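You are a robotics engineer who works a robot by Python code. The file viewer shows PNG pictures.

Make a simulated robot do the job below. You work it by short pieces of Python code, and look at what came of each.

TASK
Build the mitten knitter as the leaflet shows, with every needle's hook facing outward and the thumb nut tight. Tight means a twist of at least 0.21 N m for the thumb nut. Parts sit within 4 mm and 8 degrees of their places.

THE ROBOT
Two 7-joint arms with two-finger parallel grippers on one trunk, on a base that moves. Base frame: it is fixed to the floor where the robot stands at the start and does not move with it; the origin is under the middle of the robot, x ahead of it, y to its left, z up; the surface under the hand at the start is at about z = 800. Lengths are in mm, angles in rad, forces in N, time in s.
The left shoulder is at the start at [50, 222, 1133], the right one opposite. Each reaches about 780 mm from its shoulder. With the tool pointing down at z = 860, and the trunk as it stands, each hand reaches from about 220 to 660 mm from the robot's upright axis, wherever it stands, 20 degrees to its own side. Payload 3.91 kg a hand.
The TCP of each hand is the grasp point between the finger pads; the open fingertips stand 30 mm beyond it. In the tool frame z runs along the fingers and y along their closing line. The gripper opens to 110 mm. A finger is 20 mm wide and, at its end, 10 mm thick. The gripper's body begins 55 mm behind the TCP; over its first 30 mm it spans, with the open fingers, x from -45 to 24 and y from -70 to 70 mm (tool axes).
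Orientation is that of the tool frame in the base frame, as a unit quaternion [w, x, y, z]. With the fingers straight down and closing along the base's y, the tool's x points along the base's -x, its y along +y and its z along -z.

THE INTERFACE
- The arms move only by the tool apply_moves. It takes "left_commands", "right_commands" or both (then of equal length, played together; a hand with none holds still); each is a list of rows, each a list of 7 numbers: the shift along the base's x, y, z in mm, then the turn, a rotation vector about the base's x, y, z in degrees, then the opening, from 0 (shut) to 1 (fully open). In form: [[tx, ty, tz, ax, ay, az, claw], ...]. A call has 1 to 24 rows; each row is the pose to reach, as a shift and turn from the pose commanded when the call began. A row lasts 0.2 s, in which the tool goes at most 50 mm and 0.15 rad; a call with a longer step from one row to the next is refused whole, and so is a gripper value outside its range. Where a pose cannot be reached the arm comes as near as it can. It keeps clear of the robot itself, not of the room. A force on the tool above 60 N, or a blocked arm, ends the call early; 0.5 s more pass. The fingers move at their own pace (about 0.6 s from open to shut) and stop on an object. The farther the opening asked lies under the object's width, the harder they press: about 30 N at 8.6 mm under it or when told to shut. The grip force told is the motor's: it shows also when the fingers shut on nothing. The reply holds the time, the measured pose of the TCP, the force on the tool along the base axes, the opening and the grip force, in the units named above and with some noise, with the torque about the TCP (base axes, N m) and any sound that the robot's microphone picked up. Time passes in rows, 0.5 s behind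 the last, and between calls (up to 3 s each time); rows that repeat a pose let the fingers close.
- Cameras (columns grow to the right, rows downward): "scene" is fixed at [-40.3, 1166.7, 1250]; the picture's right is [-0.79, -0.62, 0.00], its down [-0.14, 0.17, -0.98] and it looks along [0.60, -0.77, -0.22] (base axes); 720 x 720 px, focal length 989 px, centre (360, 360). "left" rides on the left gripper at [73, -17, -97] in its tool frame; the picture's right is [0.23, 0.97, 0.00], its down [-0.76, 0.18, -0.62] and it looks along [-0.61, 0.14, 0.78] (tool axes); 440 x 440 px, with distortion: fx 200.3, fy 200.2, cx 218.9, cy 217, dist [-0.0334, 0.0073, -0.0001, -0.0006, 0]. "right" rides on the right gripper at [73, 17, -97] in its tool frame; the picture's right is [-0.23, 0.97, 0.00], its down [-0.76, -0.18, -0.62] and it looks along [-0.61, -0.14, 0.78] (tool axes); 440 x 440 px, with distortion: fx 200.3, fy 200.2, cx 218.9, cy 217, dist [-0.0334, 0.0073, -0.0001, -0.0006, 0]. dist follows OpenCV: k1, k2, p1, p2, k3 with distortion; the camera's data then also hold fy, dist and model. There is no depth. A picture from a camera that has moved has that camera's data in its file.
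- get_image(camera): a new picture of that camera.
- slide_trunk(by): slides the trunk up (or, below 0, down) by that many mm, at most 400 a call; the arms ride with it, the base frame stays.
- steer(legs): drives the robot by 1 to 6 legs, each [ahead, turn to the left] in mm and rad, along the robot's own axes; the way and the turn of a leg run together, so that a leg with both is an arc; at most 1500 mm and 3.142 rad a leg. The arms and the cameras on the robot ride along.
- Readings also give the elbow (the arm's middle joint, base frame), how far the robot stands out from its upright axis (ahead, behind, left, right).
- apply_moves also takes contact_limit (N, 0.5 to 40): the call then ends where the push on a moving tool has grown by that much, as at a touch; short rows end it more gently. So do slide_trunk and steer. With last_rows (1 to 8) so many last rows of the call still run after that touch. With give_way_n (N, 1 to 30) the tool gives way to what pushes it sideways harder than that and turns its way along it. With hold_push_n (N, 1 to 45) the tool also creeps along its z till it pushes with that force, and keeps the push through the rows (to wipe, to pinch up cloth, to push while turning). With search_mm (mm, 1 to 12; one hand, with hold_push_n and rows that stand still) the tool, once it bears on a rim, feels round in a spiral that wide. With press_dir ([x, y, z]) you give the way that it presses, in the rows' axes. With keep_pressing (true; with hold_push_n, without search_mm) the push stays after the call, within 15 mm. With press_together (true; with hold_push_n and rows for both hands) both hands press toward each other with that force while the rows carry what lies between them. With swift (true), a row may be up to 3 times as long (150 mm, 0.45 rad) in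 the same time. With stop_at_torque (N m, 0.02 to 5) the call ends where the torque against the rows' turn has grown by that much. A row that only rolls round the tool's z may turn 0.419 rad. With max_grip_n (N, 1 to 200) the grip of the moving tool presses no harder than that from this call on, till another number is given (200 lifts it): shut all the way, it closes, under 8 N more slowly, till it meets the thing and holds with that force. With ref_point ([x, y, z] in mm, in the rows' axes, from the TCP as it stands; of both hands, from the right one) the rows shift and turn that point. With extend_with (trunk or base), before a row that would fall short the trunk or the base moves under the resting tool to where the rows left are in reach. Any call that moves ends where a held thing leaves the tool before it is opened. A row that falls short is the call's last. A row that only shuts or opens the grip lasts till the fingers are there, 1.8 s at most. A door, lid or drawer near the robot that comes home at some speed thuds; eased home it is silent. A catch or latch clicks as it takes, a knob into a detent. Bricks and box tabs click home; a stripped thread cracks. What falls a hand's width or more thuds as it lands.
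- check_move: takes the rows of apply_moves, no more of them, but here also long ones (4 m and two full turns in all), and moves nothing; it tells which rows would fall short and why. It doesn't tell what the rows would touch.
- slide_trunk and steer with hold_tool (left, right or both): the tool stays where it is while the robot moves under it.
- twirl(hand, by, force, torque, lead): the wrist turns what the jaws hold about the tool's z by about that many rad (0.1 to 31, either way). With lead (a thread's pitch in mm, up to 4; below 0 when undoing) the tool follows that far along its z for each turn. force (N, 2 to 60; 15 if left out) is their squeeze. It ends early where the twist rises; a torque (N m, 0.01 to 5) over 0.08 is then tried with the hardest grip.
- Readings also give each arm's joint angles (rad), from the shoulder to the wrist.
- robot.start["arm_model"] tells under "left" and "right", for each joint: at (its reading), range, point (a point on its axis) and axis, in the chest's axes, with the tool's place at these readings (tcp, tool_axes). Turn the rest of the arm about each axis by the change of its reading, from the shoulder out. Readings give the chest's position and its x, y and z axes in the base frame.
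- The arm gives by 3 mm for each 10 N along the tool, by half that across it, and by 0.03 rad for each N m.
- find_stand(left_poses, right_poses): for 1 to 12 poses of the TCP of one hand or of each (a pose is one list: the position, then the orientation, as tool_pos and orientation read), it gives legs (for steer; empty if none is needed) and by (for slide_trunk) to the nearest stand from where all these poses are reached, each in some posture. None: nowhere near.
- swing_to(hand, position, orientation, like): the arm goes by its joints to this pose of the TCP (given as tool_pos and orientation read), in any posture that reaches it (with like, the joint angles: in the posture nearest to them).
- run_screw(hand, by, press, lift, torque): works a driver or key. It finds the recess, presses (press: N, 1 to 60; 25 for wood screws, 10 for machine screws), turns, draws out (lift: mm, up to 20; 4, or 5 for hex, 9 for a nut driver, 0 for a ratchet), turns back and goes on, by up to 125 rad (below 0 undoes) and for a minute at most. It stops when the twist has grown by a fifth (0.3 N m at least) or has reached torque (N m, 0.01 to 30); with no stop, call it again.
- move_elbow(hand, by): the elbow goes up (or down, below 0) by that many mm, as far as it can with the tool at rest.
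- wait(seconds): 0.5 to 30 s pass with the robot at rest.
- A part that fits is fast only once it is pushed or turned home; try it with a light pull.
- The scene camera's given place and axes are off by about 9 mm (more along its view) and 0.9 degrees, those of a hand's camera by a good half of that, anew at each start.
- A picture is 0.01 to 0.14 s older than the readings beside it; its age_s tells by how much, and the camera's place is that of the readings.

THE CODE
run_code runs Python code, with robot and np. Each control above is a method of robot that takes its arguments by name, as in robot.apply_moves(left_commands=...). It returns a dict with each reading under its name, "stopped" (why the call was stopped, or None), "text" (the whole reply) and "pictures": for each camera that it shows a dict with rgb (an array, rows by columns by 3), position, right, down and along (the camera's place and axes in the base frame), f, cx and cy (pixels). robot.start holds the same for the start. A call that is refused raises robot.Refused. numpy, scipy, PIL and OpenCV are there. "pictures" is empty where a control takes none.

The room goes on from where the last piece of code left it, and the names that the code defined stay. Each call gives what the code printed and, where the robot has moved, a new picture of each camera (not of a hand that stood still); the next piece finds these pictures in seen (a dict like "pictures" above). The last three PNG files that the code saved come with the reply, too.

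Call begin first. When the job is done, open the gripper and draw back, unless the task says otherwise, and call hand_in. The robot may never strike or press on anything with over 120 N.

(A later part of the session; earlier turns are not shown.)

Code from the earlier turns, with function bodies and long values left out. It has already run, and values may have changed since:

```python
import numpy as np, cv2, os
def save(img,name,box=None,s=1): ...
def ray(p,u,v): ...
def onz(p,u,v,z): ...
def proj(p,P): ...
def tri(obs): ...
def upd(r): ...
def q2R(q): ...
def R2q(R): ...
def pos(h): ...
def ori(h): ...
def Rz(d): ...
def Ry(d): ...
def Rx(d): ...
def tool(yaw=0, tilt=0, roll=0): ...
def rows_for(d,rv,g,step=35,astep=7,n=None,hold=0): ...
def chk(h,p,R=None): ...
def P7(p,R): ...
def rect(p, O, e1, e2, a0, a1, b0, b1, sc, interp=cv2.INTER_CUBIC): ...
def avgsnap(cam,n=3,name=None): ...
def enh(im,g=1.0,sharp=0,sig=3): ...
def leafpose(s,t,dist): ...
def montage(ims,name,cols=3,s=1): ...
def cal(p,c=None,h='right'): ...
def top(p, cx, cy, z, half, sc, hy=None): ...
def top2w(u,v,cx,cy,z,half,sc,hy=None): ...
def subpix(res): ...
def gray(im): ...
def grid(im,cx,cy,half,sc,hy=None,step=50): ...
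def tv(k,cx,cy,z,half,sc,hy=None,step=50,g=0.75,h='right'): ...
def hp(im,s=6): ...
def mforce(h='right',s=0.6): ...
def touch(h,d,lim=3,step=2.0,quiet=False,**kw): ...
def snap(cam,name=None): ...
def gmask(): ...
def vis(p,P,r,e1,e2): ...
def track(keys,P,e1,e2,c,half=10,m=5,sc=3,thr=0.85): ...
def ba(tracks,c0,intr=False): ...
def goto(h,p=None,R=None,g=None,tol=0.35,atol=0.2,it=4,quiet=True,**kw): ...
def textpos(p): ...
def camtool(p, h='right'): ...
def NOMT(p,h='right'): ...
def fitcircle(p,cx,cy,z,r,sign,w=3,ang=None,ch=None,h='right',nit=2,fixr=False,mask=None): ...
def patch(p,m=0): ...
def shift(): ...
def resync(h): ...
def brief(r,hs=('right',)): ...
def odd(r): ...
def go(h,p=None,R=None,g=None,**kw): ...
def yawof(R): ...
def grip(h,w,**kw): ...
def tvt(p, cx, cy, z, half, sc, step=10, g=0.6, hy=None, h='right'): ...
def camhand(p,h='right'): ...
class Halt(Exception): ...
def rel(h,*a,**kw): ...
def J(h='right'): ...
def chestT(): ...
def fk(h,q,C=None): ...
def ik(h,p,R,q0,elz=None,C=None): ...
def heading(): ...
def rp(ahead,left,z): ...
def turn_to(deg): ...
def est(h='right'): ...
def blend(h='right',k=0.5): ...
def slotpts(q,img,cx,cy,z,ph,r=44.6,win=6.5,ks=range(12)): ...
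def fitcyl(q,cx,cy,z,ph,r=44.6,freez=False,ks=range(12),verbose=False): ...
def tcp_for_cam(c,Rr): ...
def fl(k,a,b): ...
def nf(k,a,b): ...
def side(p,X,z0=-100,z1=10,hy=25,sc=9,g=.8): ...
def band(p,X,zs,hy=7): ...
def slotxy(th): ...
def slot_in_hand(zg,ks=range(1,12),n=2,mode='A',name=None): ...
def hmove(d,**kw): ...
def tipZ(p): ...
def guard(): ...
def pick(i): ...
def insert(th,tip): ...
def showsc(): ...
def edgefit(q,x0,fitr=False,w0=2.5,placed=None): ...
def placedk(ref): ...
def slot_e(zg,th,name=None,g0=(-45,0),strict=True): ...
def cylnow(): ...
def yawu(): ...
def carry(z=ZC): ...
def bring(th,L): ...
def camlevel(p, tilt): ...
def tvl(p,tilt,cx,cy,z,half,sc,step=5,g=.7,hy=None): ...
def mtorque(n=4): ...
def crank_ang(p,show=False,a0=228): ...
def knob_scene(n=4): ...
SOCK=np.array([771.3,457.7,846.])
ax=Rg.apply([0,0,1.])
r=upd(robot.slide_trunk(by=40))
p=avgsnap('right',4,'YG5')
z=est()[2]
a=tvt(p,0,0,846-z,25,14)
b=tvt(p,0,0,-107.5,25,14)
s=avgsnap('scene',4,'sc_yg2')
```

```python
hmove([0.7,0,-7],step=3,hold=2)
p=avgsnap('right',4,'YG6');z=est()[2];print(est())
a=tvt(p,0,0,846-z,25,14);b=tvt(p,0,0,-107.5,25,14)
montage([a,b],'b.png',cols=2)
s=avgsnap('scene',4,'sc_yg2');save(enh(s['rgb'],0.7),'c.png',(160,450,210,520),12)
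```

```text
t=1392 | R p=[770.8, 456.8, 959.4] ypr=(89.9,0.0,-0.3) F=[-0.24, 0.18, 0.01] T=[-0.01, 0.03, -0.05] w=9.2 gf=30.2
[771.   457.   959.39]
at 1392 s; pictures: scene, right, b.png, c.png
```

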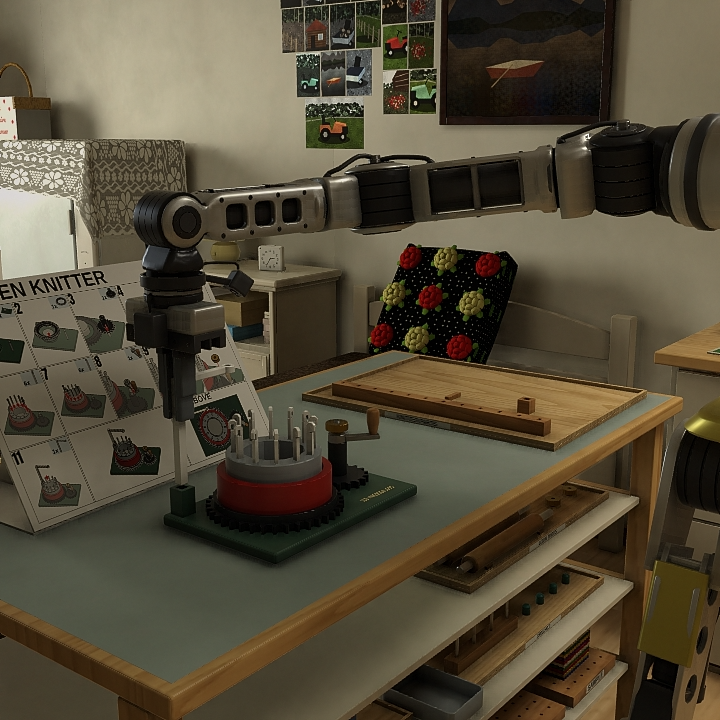

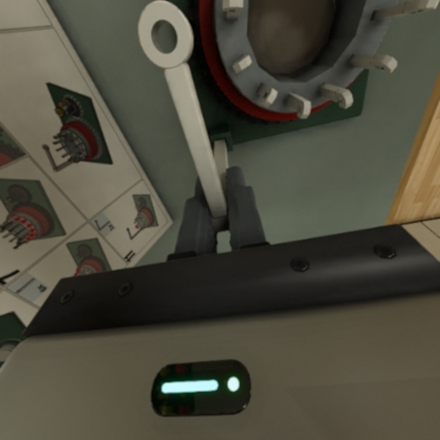

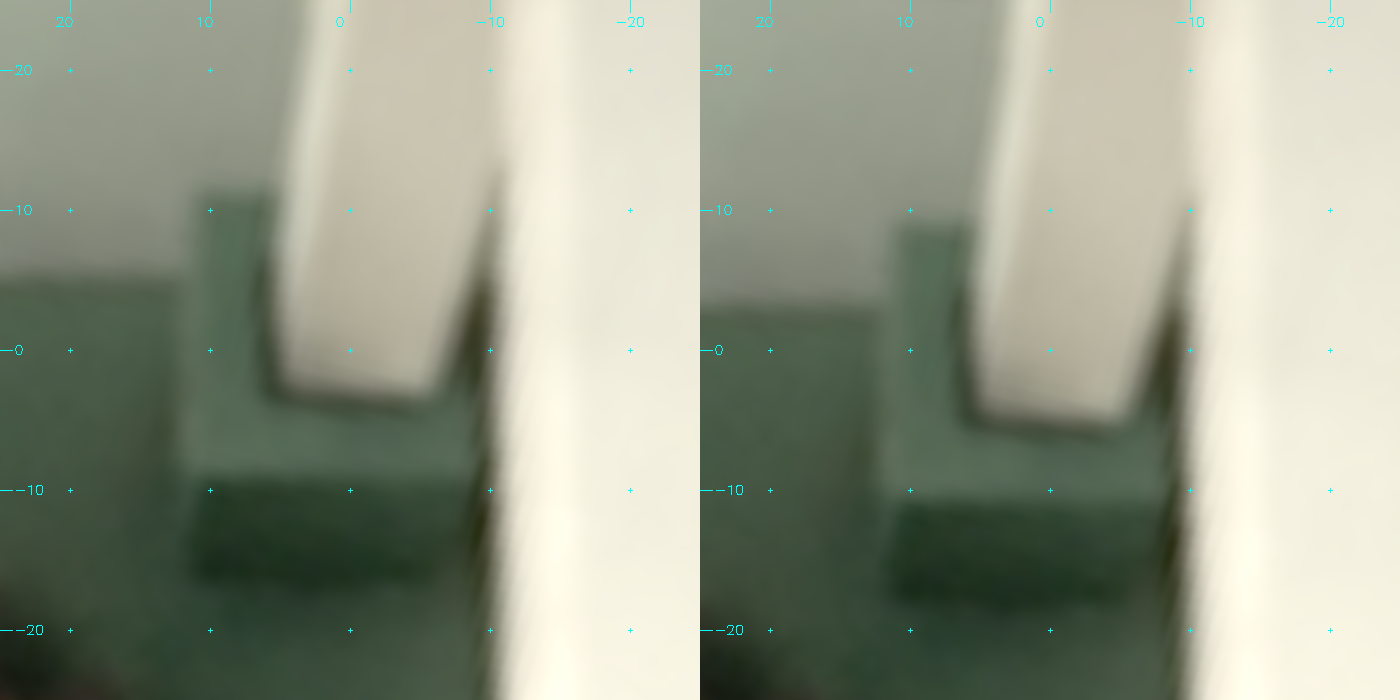

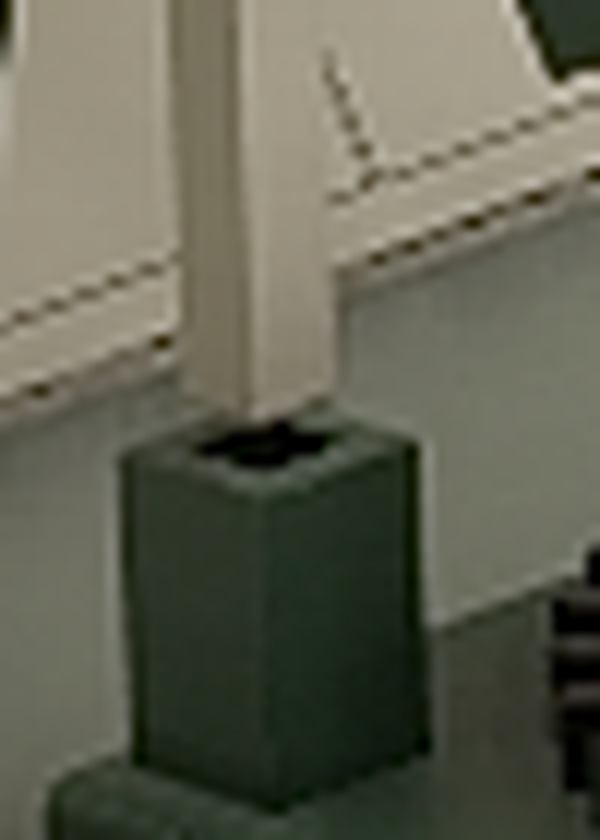

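```python
hmove([0.5,1.1,0],hold=2)
r=rel('right',[0,0,-10],step=0.8,contact_limit=3)
print(mforce())
p=avgsnap('right',4,'YG7');z=est()[2];print(est())
a=tvt(p,0,0,846-z,25,14);b=tvt(p,0,0,-107.5,25,14)
montage([a,b],'b.png',cols=2)
s=avgsnap('scene',4,'sc_yg2');save(enh(s['rgb'],0.7),'c.png',(160,450,210,520),12)
```

```text
t=1393 | R p=[770.1, 457.7, 959.5] ypr=(89.9,-0.1,-0.2) F=[-0.41, -0.13, -0.21] T=[-0.04, -0.01, 0.0] w=9.2 gf=29.6
t=1396 | R p=[771.1, 456.3, 949.4] ypr=(89.8,0.5,0.2) F=[-1.4, 1.7, 1.1] T=[0.22, 0.13, -0.01] w=9.2 gf=29.8
[-1.27  2.19  0.89]
[771.19 456.61 949.21]
at 1397 s; pictures: scene, right, b.png, c.png
```

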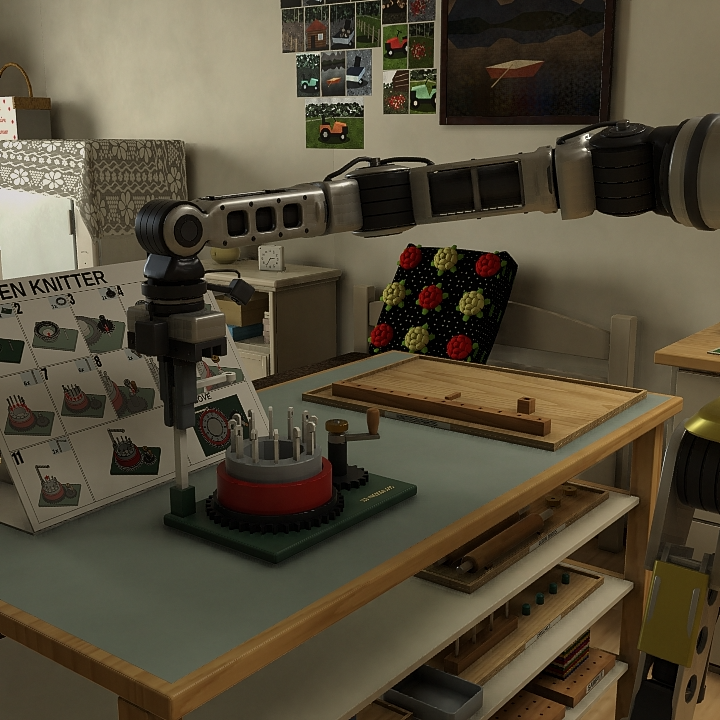

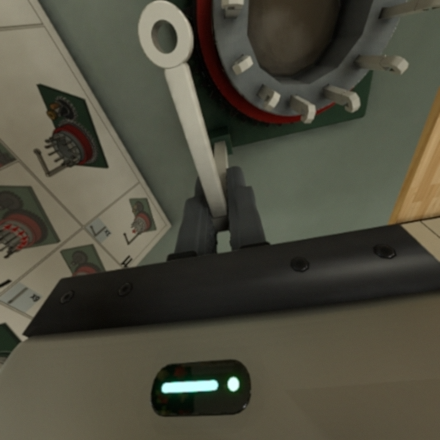

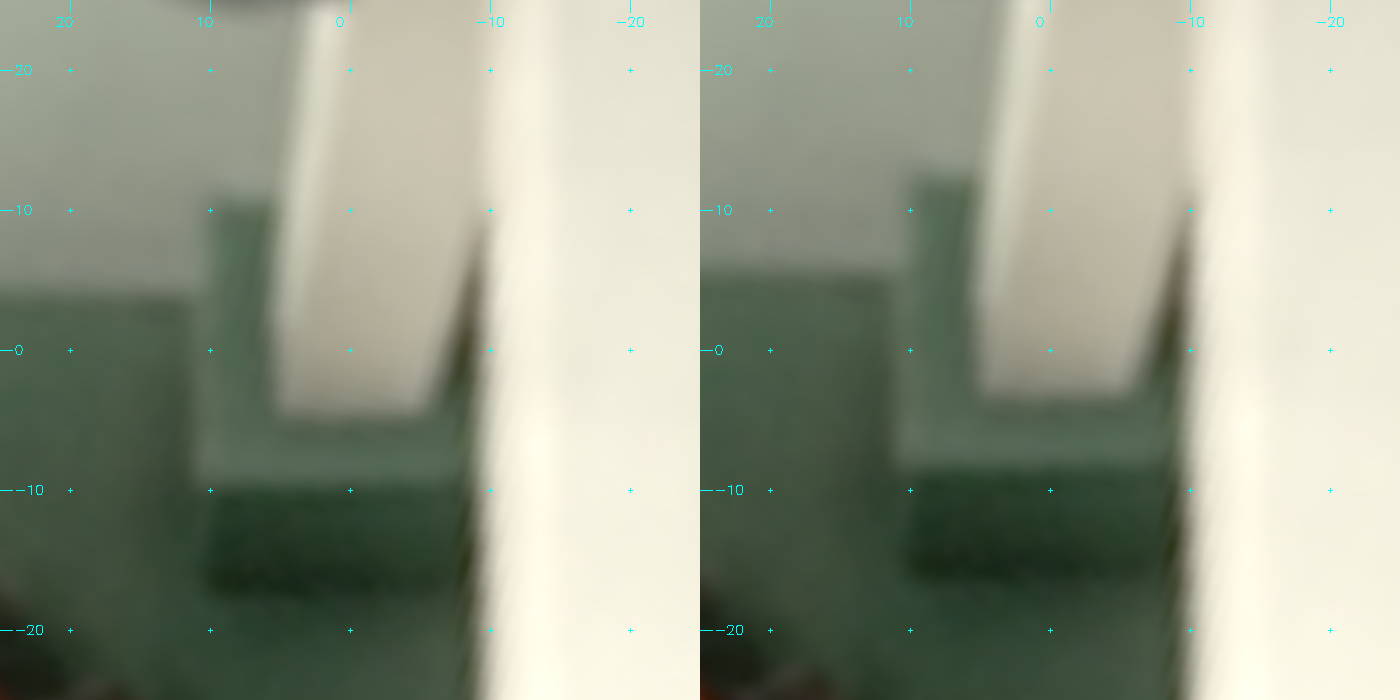

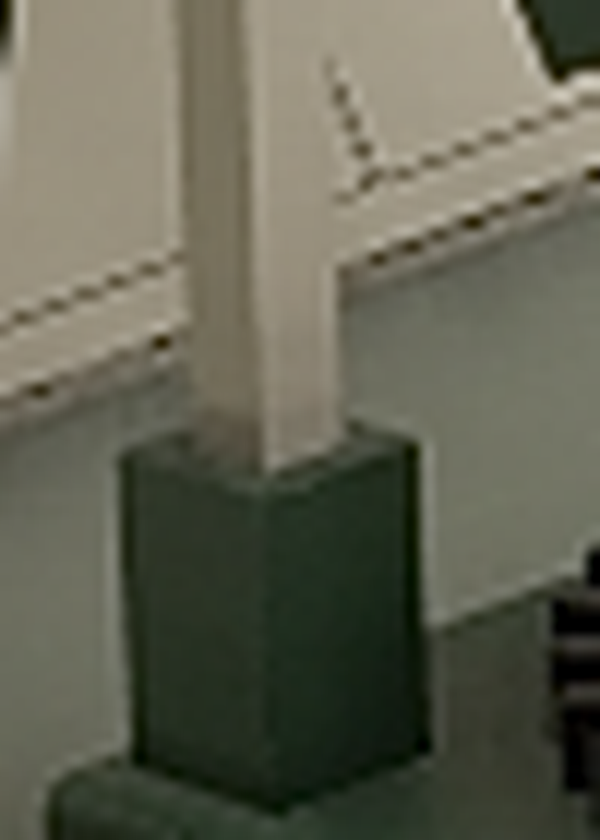

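```python
F=mforce()
for i in range(9):
    d=np.clip(0.4*F[:2],-1.2,1.2)*(np.abs(F[:2])>0.6)
    if np.any(d): rel('right',[d[0],d[1],0],quiet=True)
    r=rel('right',[0,0,-5],step=0.8,contact_limit=4)
    F=mforce();print('   ',F,est())
    if F[2]>3: break
p=avgsnap('right',4,'YG8');z=est()[2]
s=avgsnap('scene',4,'sc_yg2');save(enh(s['rgb'],0.7),'c.png',(140,370,260,530),6)
```

```text
t=1399 | R p=[769.4, 456.4, 945.2] ypr=(89.8,0.2,-0.2) F=[0.5, 1.3, 0.0] T=[0.17, -0.02, 0.04] w=9.2 gf=30.7
    [0.25 2.07 0.63] [769.55 456.54 944.43]
t=1402 | R p=[770.3, 458.8, 937.9] ypr=(90.0,-0.3,0.0) F=[-0.6, -2.1, 1.2] T=[-0.17, 0.1, 0.0] w=9.2 gf=30.2
    [-0.71 -1.14 -0.03] [770.43 457.96 937.9 ]
t=1405 | R p=[769.8, 458.0, 934.8] ypr=(89.9,-0.2,-0.2) F=[-0.6, -1.0, -0.2] T=[-0.02, 0.01, 0.0] w=9.2 gf=29.7
    [-0.19 -0.3   0.15] [770.15 458.63 935.42]
t=1407 | R p=[771.3, 458.2, 929.5] ypr=(89.9,-0.2,-0.3) F=[0.6, -1.0, 0.1] T=[-0.09, -0.08, -0.03] w=9.2 gf=30.0
    [ 1.06 -1.38  0.42] [771.01 457.75 929.17]
t=1410 | R p=[770.4, 457.5, 923.6] ypr=(89.9,0.0,-0.2) F=[-0.1, -0.4, 0.7] T=[0.01, -0.05, -0.01] w=9.2 gf=30.3
    [ 0.43  0.16 -0.32] [770.21 457.14 924.18]
t=1412 | R p=[770.9, 457.2, 923.3] ypr=(89.9,0.0,-0.2) F=[-0.2, 0.5, 0.9] T=[0.07, -0.05, 0.01] w=9.2 gf=30.6 || stopped in row 6 (right hand): the force on the tool changed by as much as was asked; the commanded pose now lies on the row's line, as far along as the tool got
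    [0.25 1.21 0.17] [770.67 456.81 923.96]
t=1414 | R p=[770.7, 457.3, 923.4] ypr=(90.0,-0.1,-0.2) F=[0.0, 0.1, -0.5] T=[-0.02, -0.04, 0.01] w=9.2 gf=29.7 || stopped in row 4 (right hand): the force on the tool changed by as much as was asked; the commanded pose now lies on the row's line, as far along as the tool got
    [0.81 0.2  0.38] [770.67 457.   923.4 ]
t=1416 | R p=[770.7, 457.3, 923.4] ypr=(89.8,0.0,-0.2) F=[0.4, -0.2, 0.8] T=[-0.04, -0.02, -0.01] w=9.2 gf=29.8 || stopped in row 4 (right hand): the force on the tool changed by as much as was asked; the commanded pose now lies on the row's line, as far along as the tool got
    [0.62 0.25 0.54] [770.73 456.96 923.4 ]
t=1419 | R p=[769.0, 457.3, 924.3] ypr=(89.8,-0.2,-0.0) F=[0.5, -0.3, 0.3] T=[0.02, 0.03, 0.0] w=9.2 gf=29.6 || stopped in row 5 (right hand): the force on the tool changed by as much as was asked; the commanded pose now lies on the row's line, as far along as the tool got
    [-1.09 -0.67  0.44] [770.29 457.9  924.71]
at 1420 s; pictures: scene, right, c.png
```

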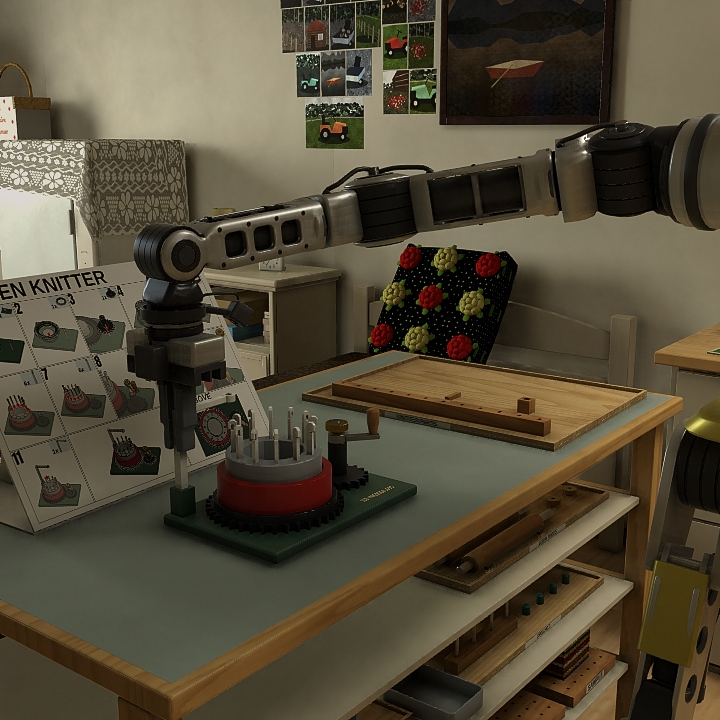

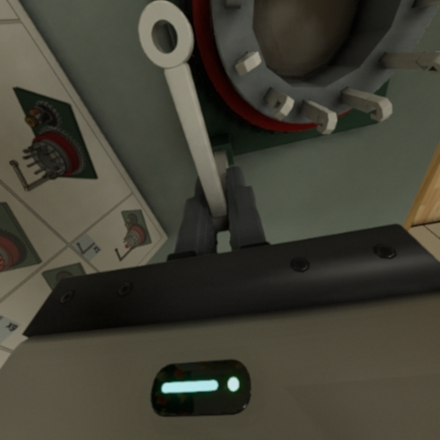

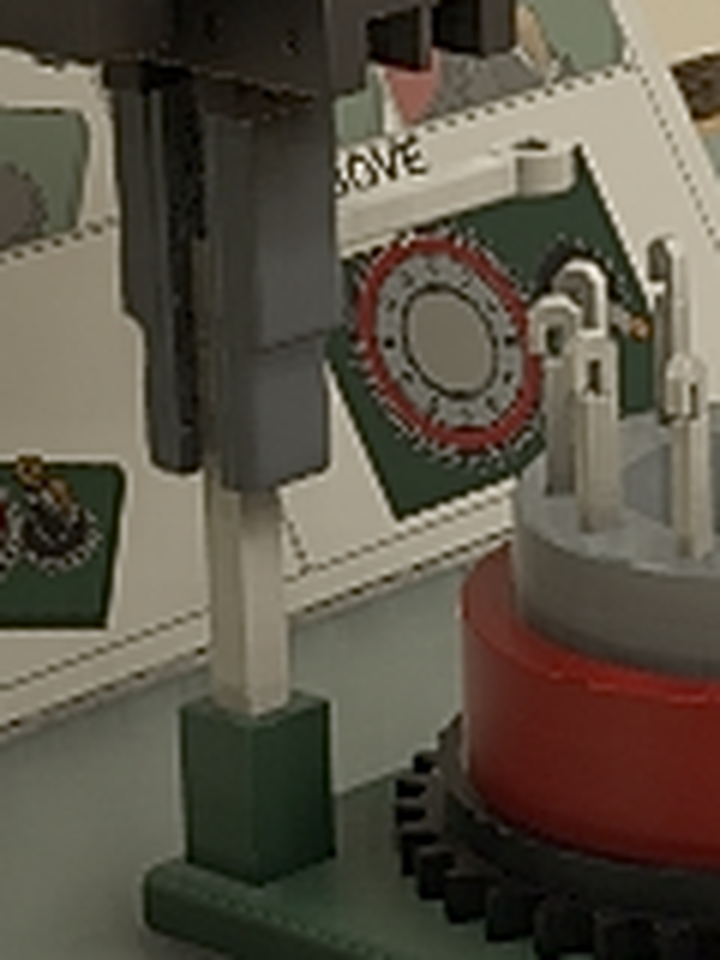

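```python
r=upd(robot.apply_moves(right_commands=[[0,0,0,0,0,0,0]]*10,hold_push_n=10));brief(r);print(est())
resync('right')
r=rel('right',[0,0,2.0],hold=2);print(mforce(),est())
grip('right',16);grip('right',36)
r=rel('right',[0,0,62],step=8,hold=2)
p=avgsnap('right',4,'YG9');print(est())
save(p['rgb'],'a.png',None,2)
save(tv(p,755,420,939.5,60,8,step=10),'b.png')
s=avgsnap('scene',4,'sc_yg3');save(enh(s['rgb'],0.7),'c.png',(140,370,430,570),4)
```

```text
t=1422 | R p=[769.3, 457.7, 924.3] ypr=(89.8,-0.2,0.1) F=[-0.61, -1.59, 9.33] T=[-0.16, 0.09, 0.03] w=9.2 gf=30.5
[770.27 457.93 924.6 ]
t=1423 | R p=[769.3, 457.3, 924.3] ypr=(89.9,-0.0,0.2) F=[-1.49, -0.42, 6.61] T=[-0.08, 0.08, 0.01] w=9.2 gf=30.4
[-0.91 -0.39  6.42] [769.86 456.99 924.21]
t=1425 | R p=[769.4, 457.7, 924.5] ypr=(89.8,-0.2,0.4) F=[0.05, 0.1, 0.02] T=[0.02, -0.01, 0.03] w=16.1 gf=0.0
t=1426 | R p=[769.4, 457.7, 924.5] ypr=(89.8,-0.2,0.4) F=[0.04, 0.12, -0.15] T=[0.01, 0.0, 0.0] w=36.1 gf=0.0
t=1428 | R p=[771.5, 458.7, 980.9] ypr=(90.0,-0.0,-0.2) F=[0.21, -0.01, 0.04] T=[0.02, -0.02, 0.0] w=36.1 gf=0.2
[771.91 458.88 981.66]
at 1428 s; pictures: scene, right, a.png, b.png, c.png
```

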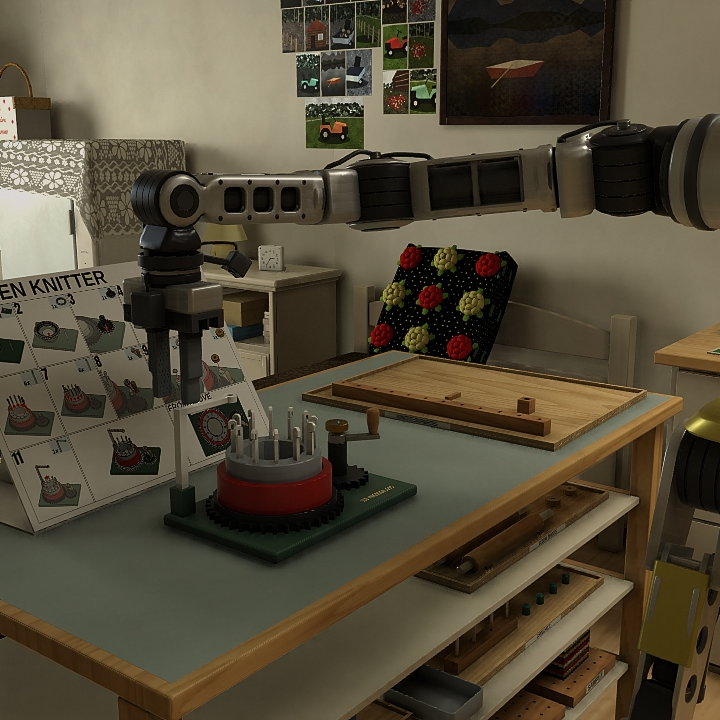

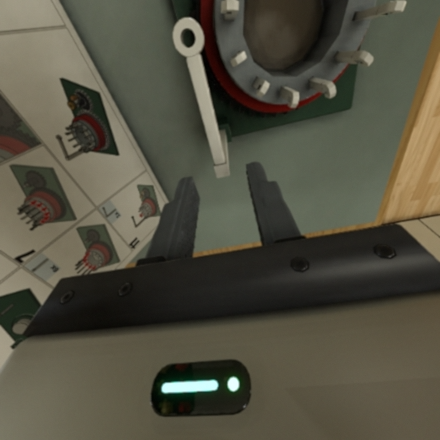

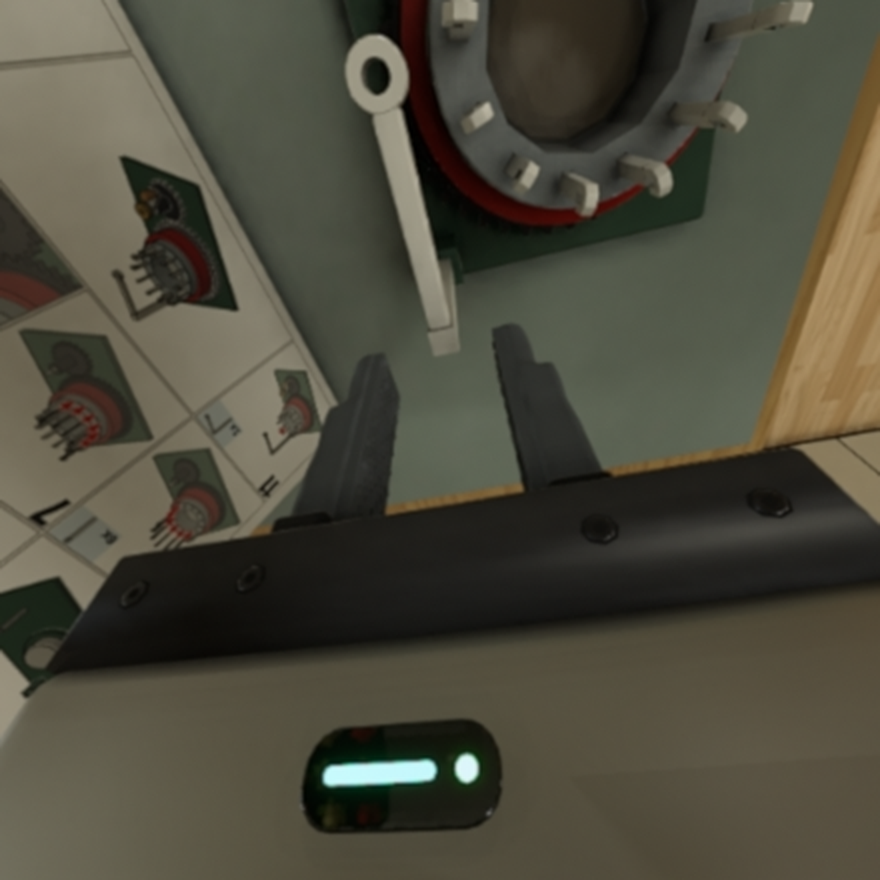

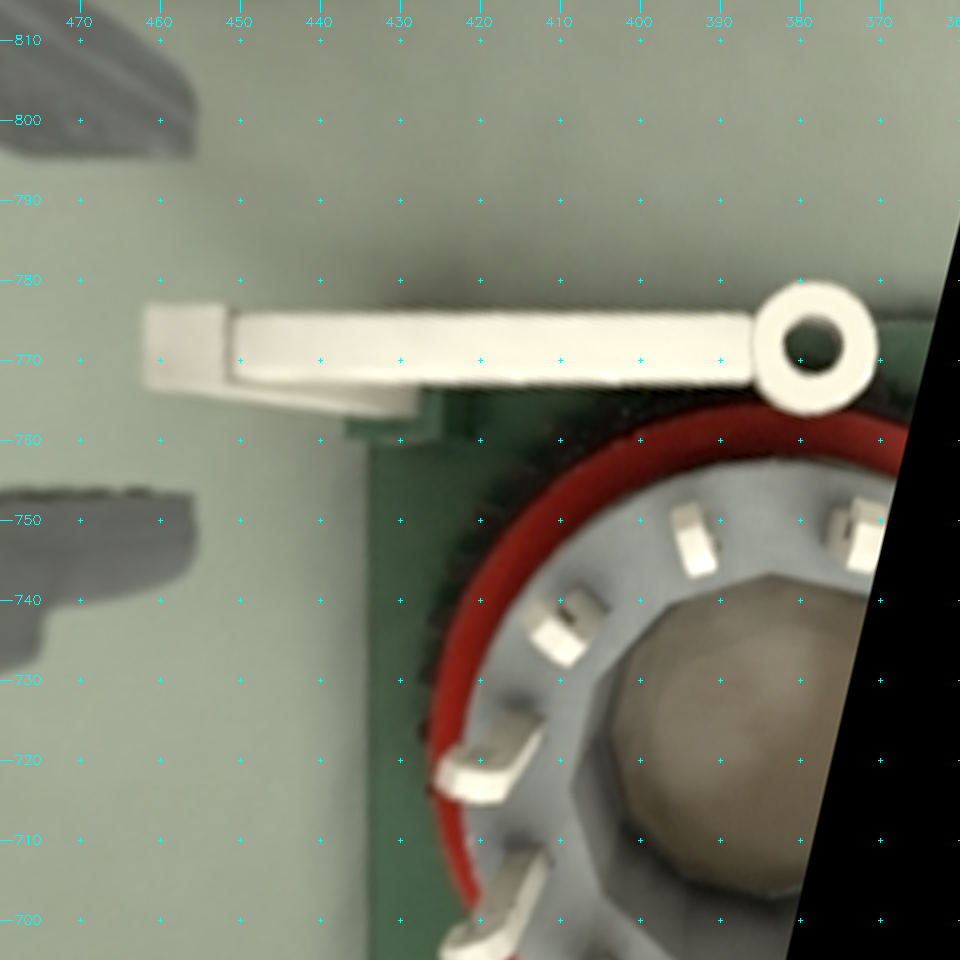

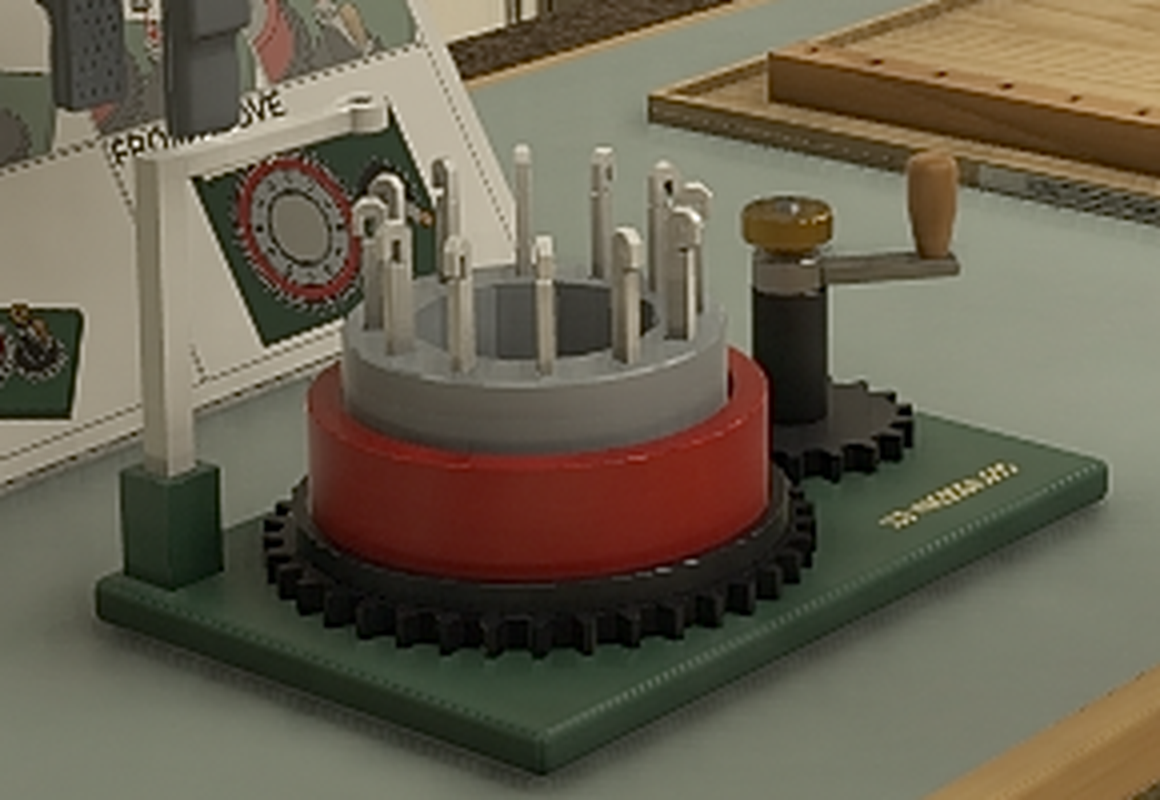

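```python
go('right',[771,458,1030],g=1.0,quiet=True)
go('right',[715,405,1040],tool(90,-15),hold=2);J()
p=avgsnap('right',4,'F0');print(cal(p)['position'])
save(p['rgb'],'a.png',None,2)
a=tv(p,701.3,380.3,865,85,5,step=20)
b=tv(p,701.3,380.3,885,85,5,step=20)
for im,rs in((a,(57,65)),(b,(35,45,55))):
    for rr in rs:
        for t in np.radians(np.arange(0,360,10)): cv2.circle(im,(int(425+5*rr*np.cos(t)),int(425+5*rr*np.sin(t))),1,(255,255,0),-1)
montage([a,b],'b.png',cols=2)
```

```text
t=1431 | R p=[718.1, 405.3, 1034.9] ypr=(89.9,-14.9,-0.3) F=[-0.59, 0.07, -0.04] T=[0.0, 0.03, -0.03] w=110.1 gf=0.1
q [1.384, 1.134, -1.21, 1.251, 1.443, -1.988, 0.047] elbow [712.1, 169.3, 1174.4] chest [218.2, 0.8, 1195.0]
[ 703.95  362.93 1146.57]
at 1431 s; pictures: scene, right, a.png, b.png
```

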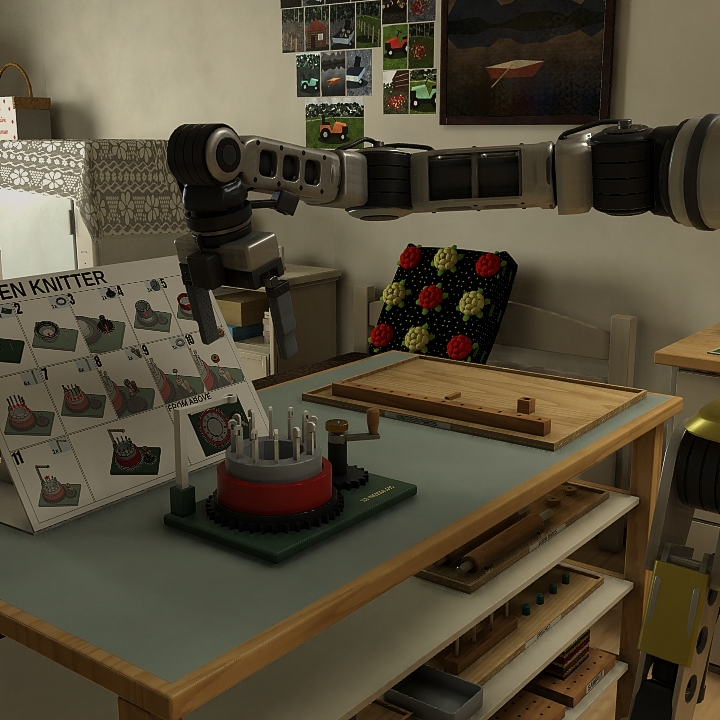

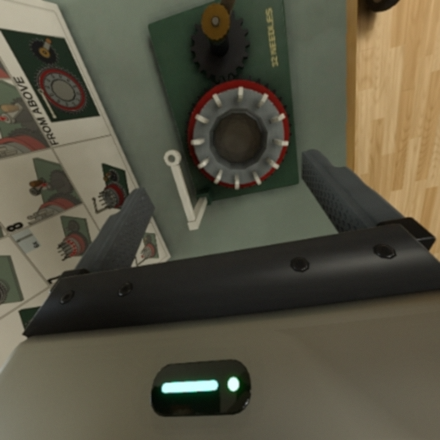

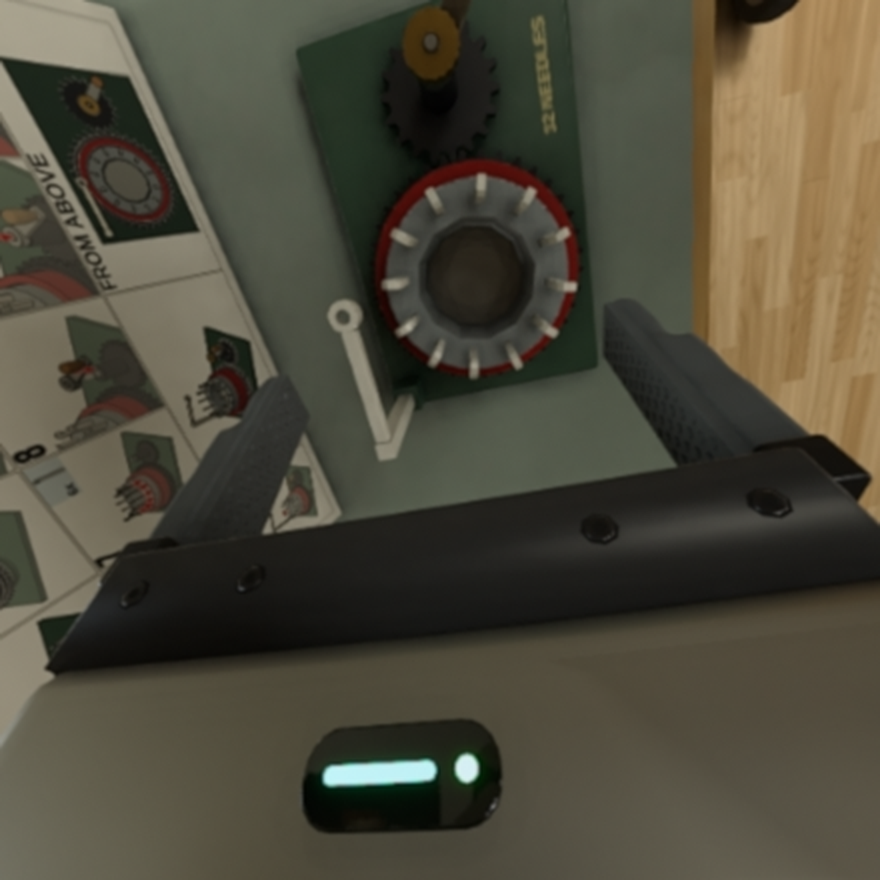

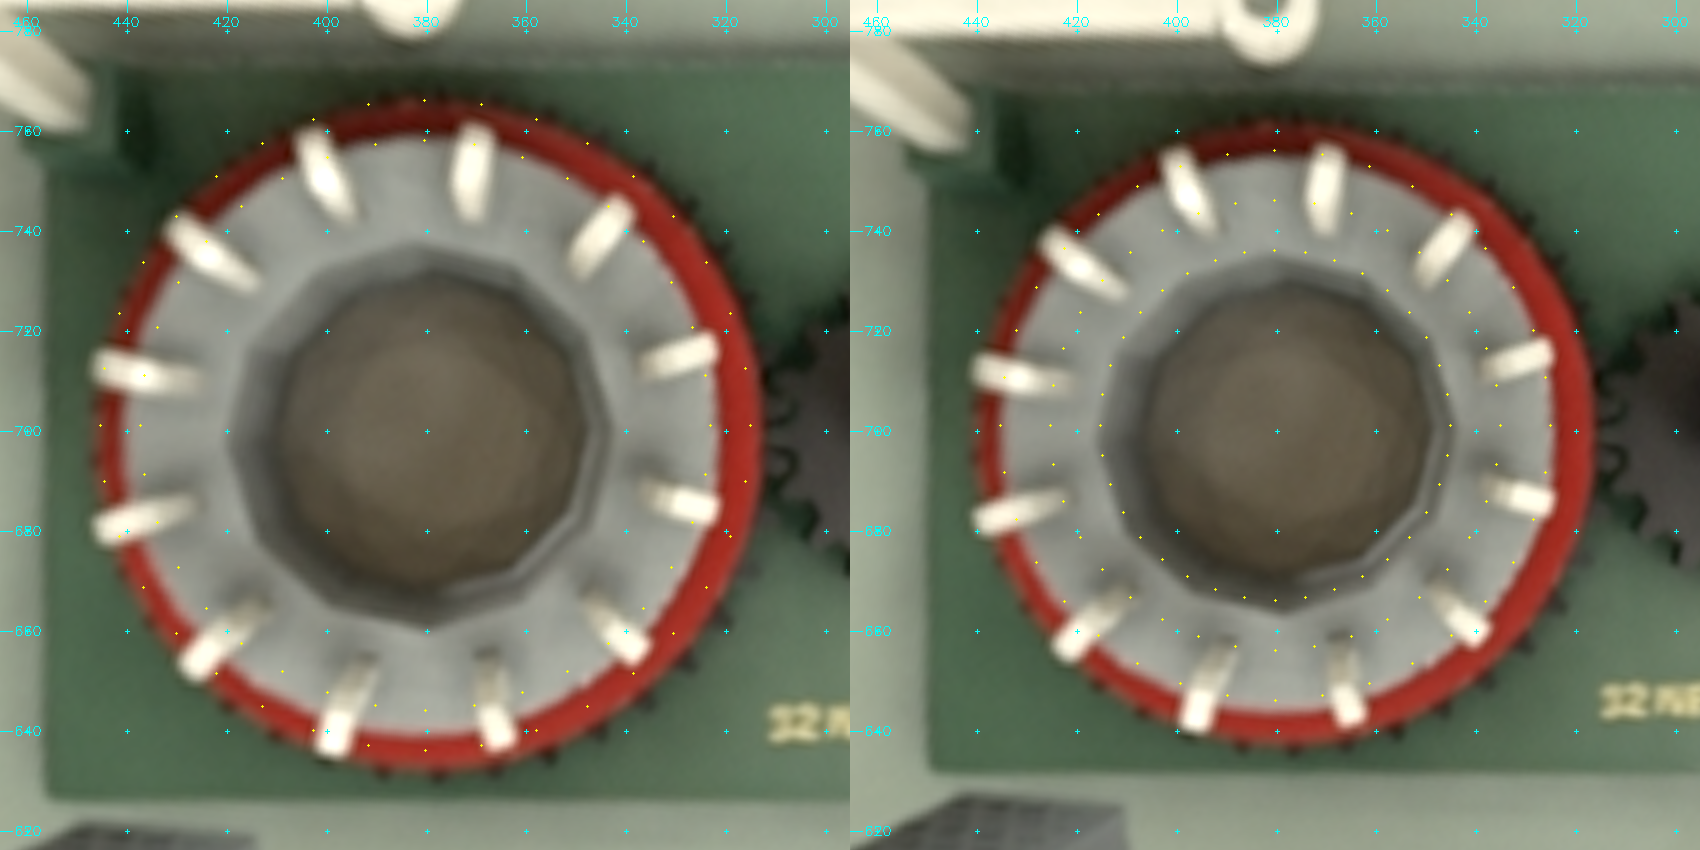

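```python
go('right',[715,420,1050],tool(90),quiet=True)
carry(1060)
r=upd(robot.wait(seconds=3));brief(r,('right','left'))
s=avgsnap('scene',6,'sc_final');save(enh(s['rgb'],0.7),'c.png',(150,385,430,570),5)
save(np.hstack([robot.start['pictures']['scene']['rgb'],s['rgb']]),'a.png')
```

```text
t=1438 | R p=[413.2, 472.2, 1052.5] ypr=(102.1,0.5,-0.3) F=[-0.04, 0.05, 0.15] T=[0.0, 0.02, 0.02] w=110.1 gf=0.1 | L p=[34.4, 377.9, 1125.3] ypr=(87.1,-0.1,-0.1) F=[-0.1, 0.0, -0.05] T=[-0.01, 0.0, 0.03] w=110.0 gf=0.0
at 1438 s; pictures: scene, right, c.png, a.png
```

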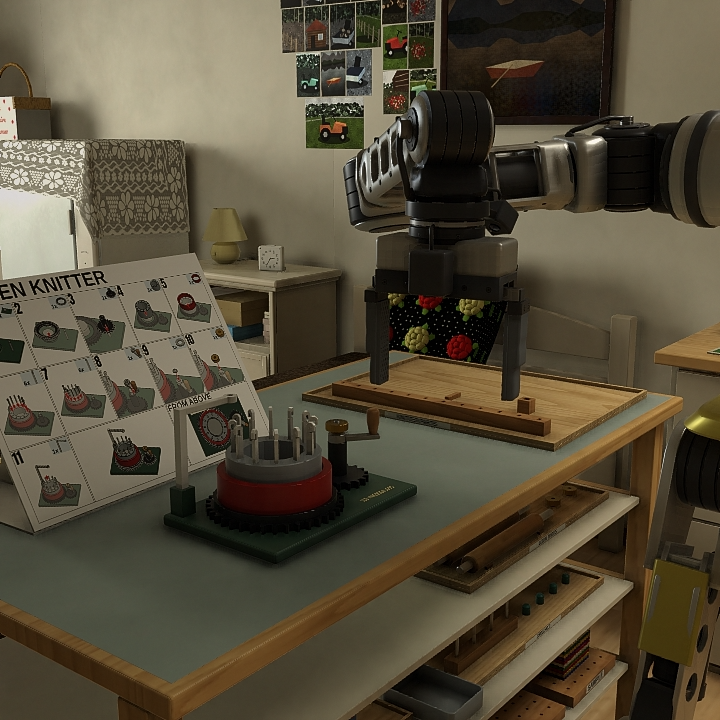

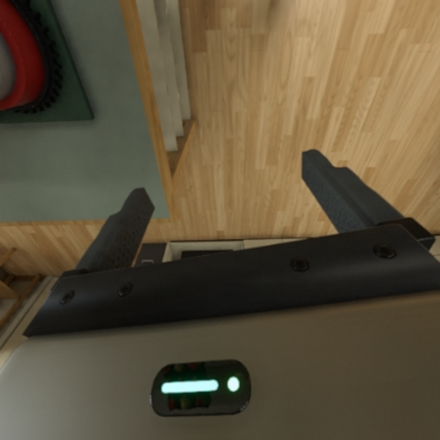

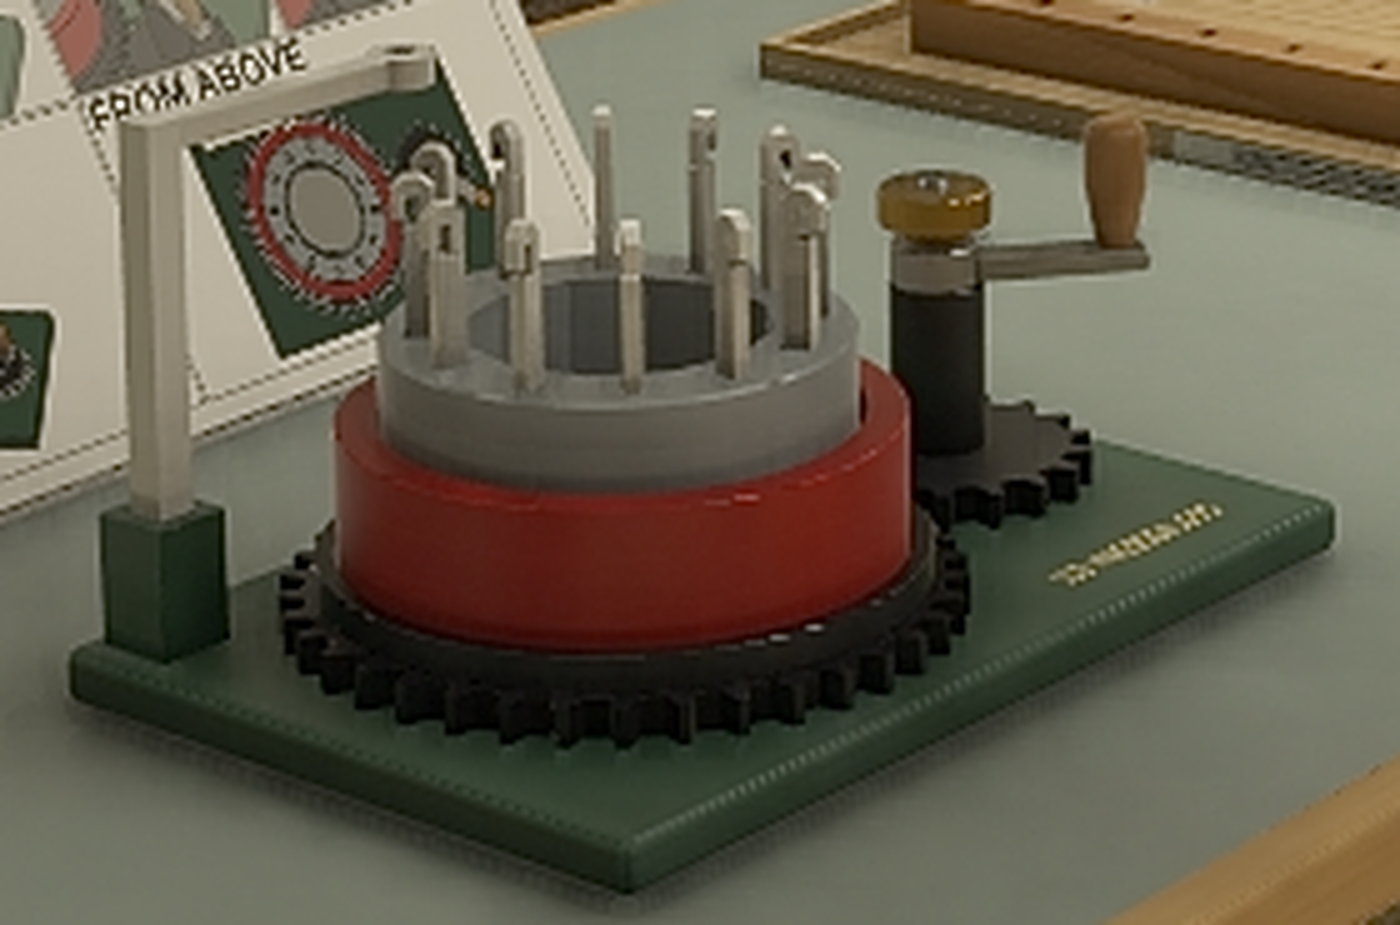

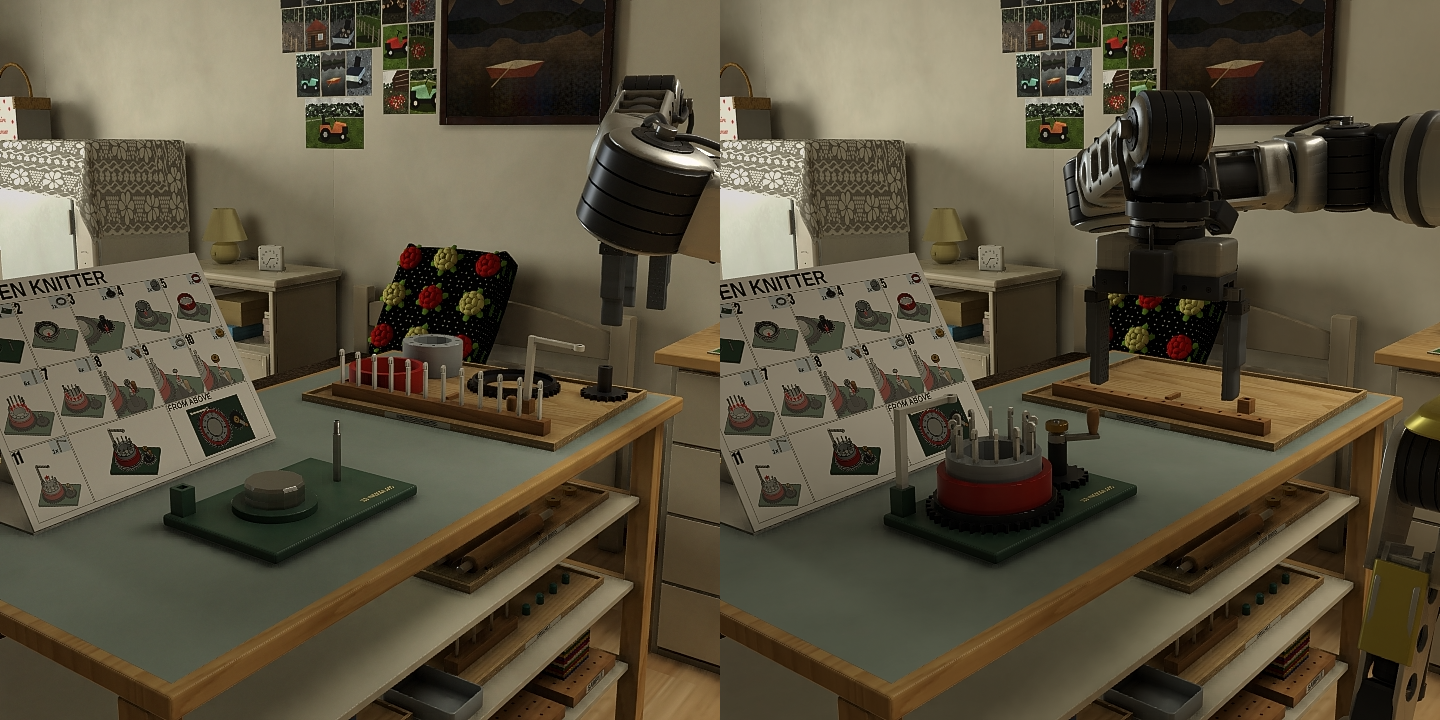

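Request:
hand_in()

```text
Handed in.
```

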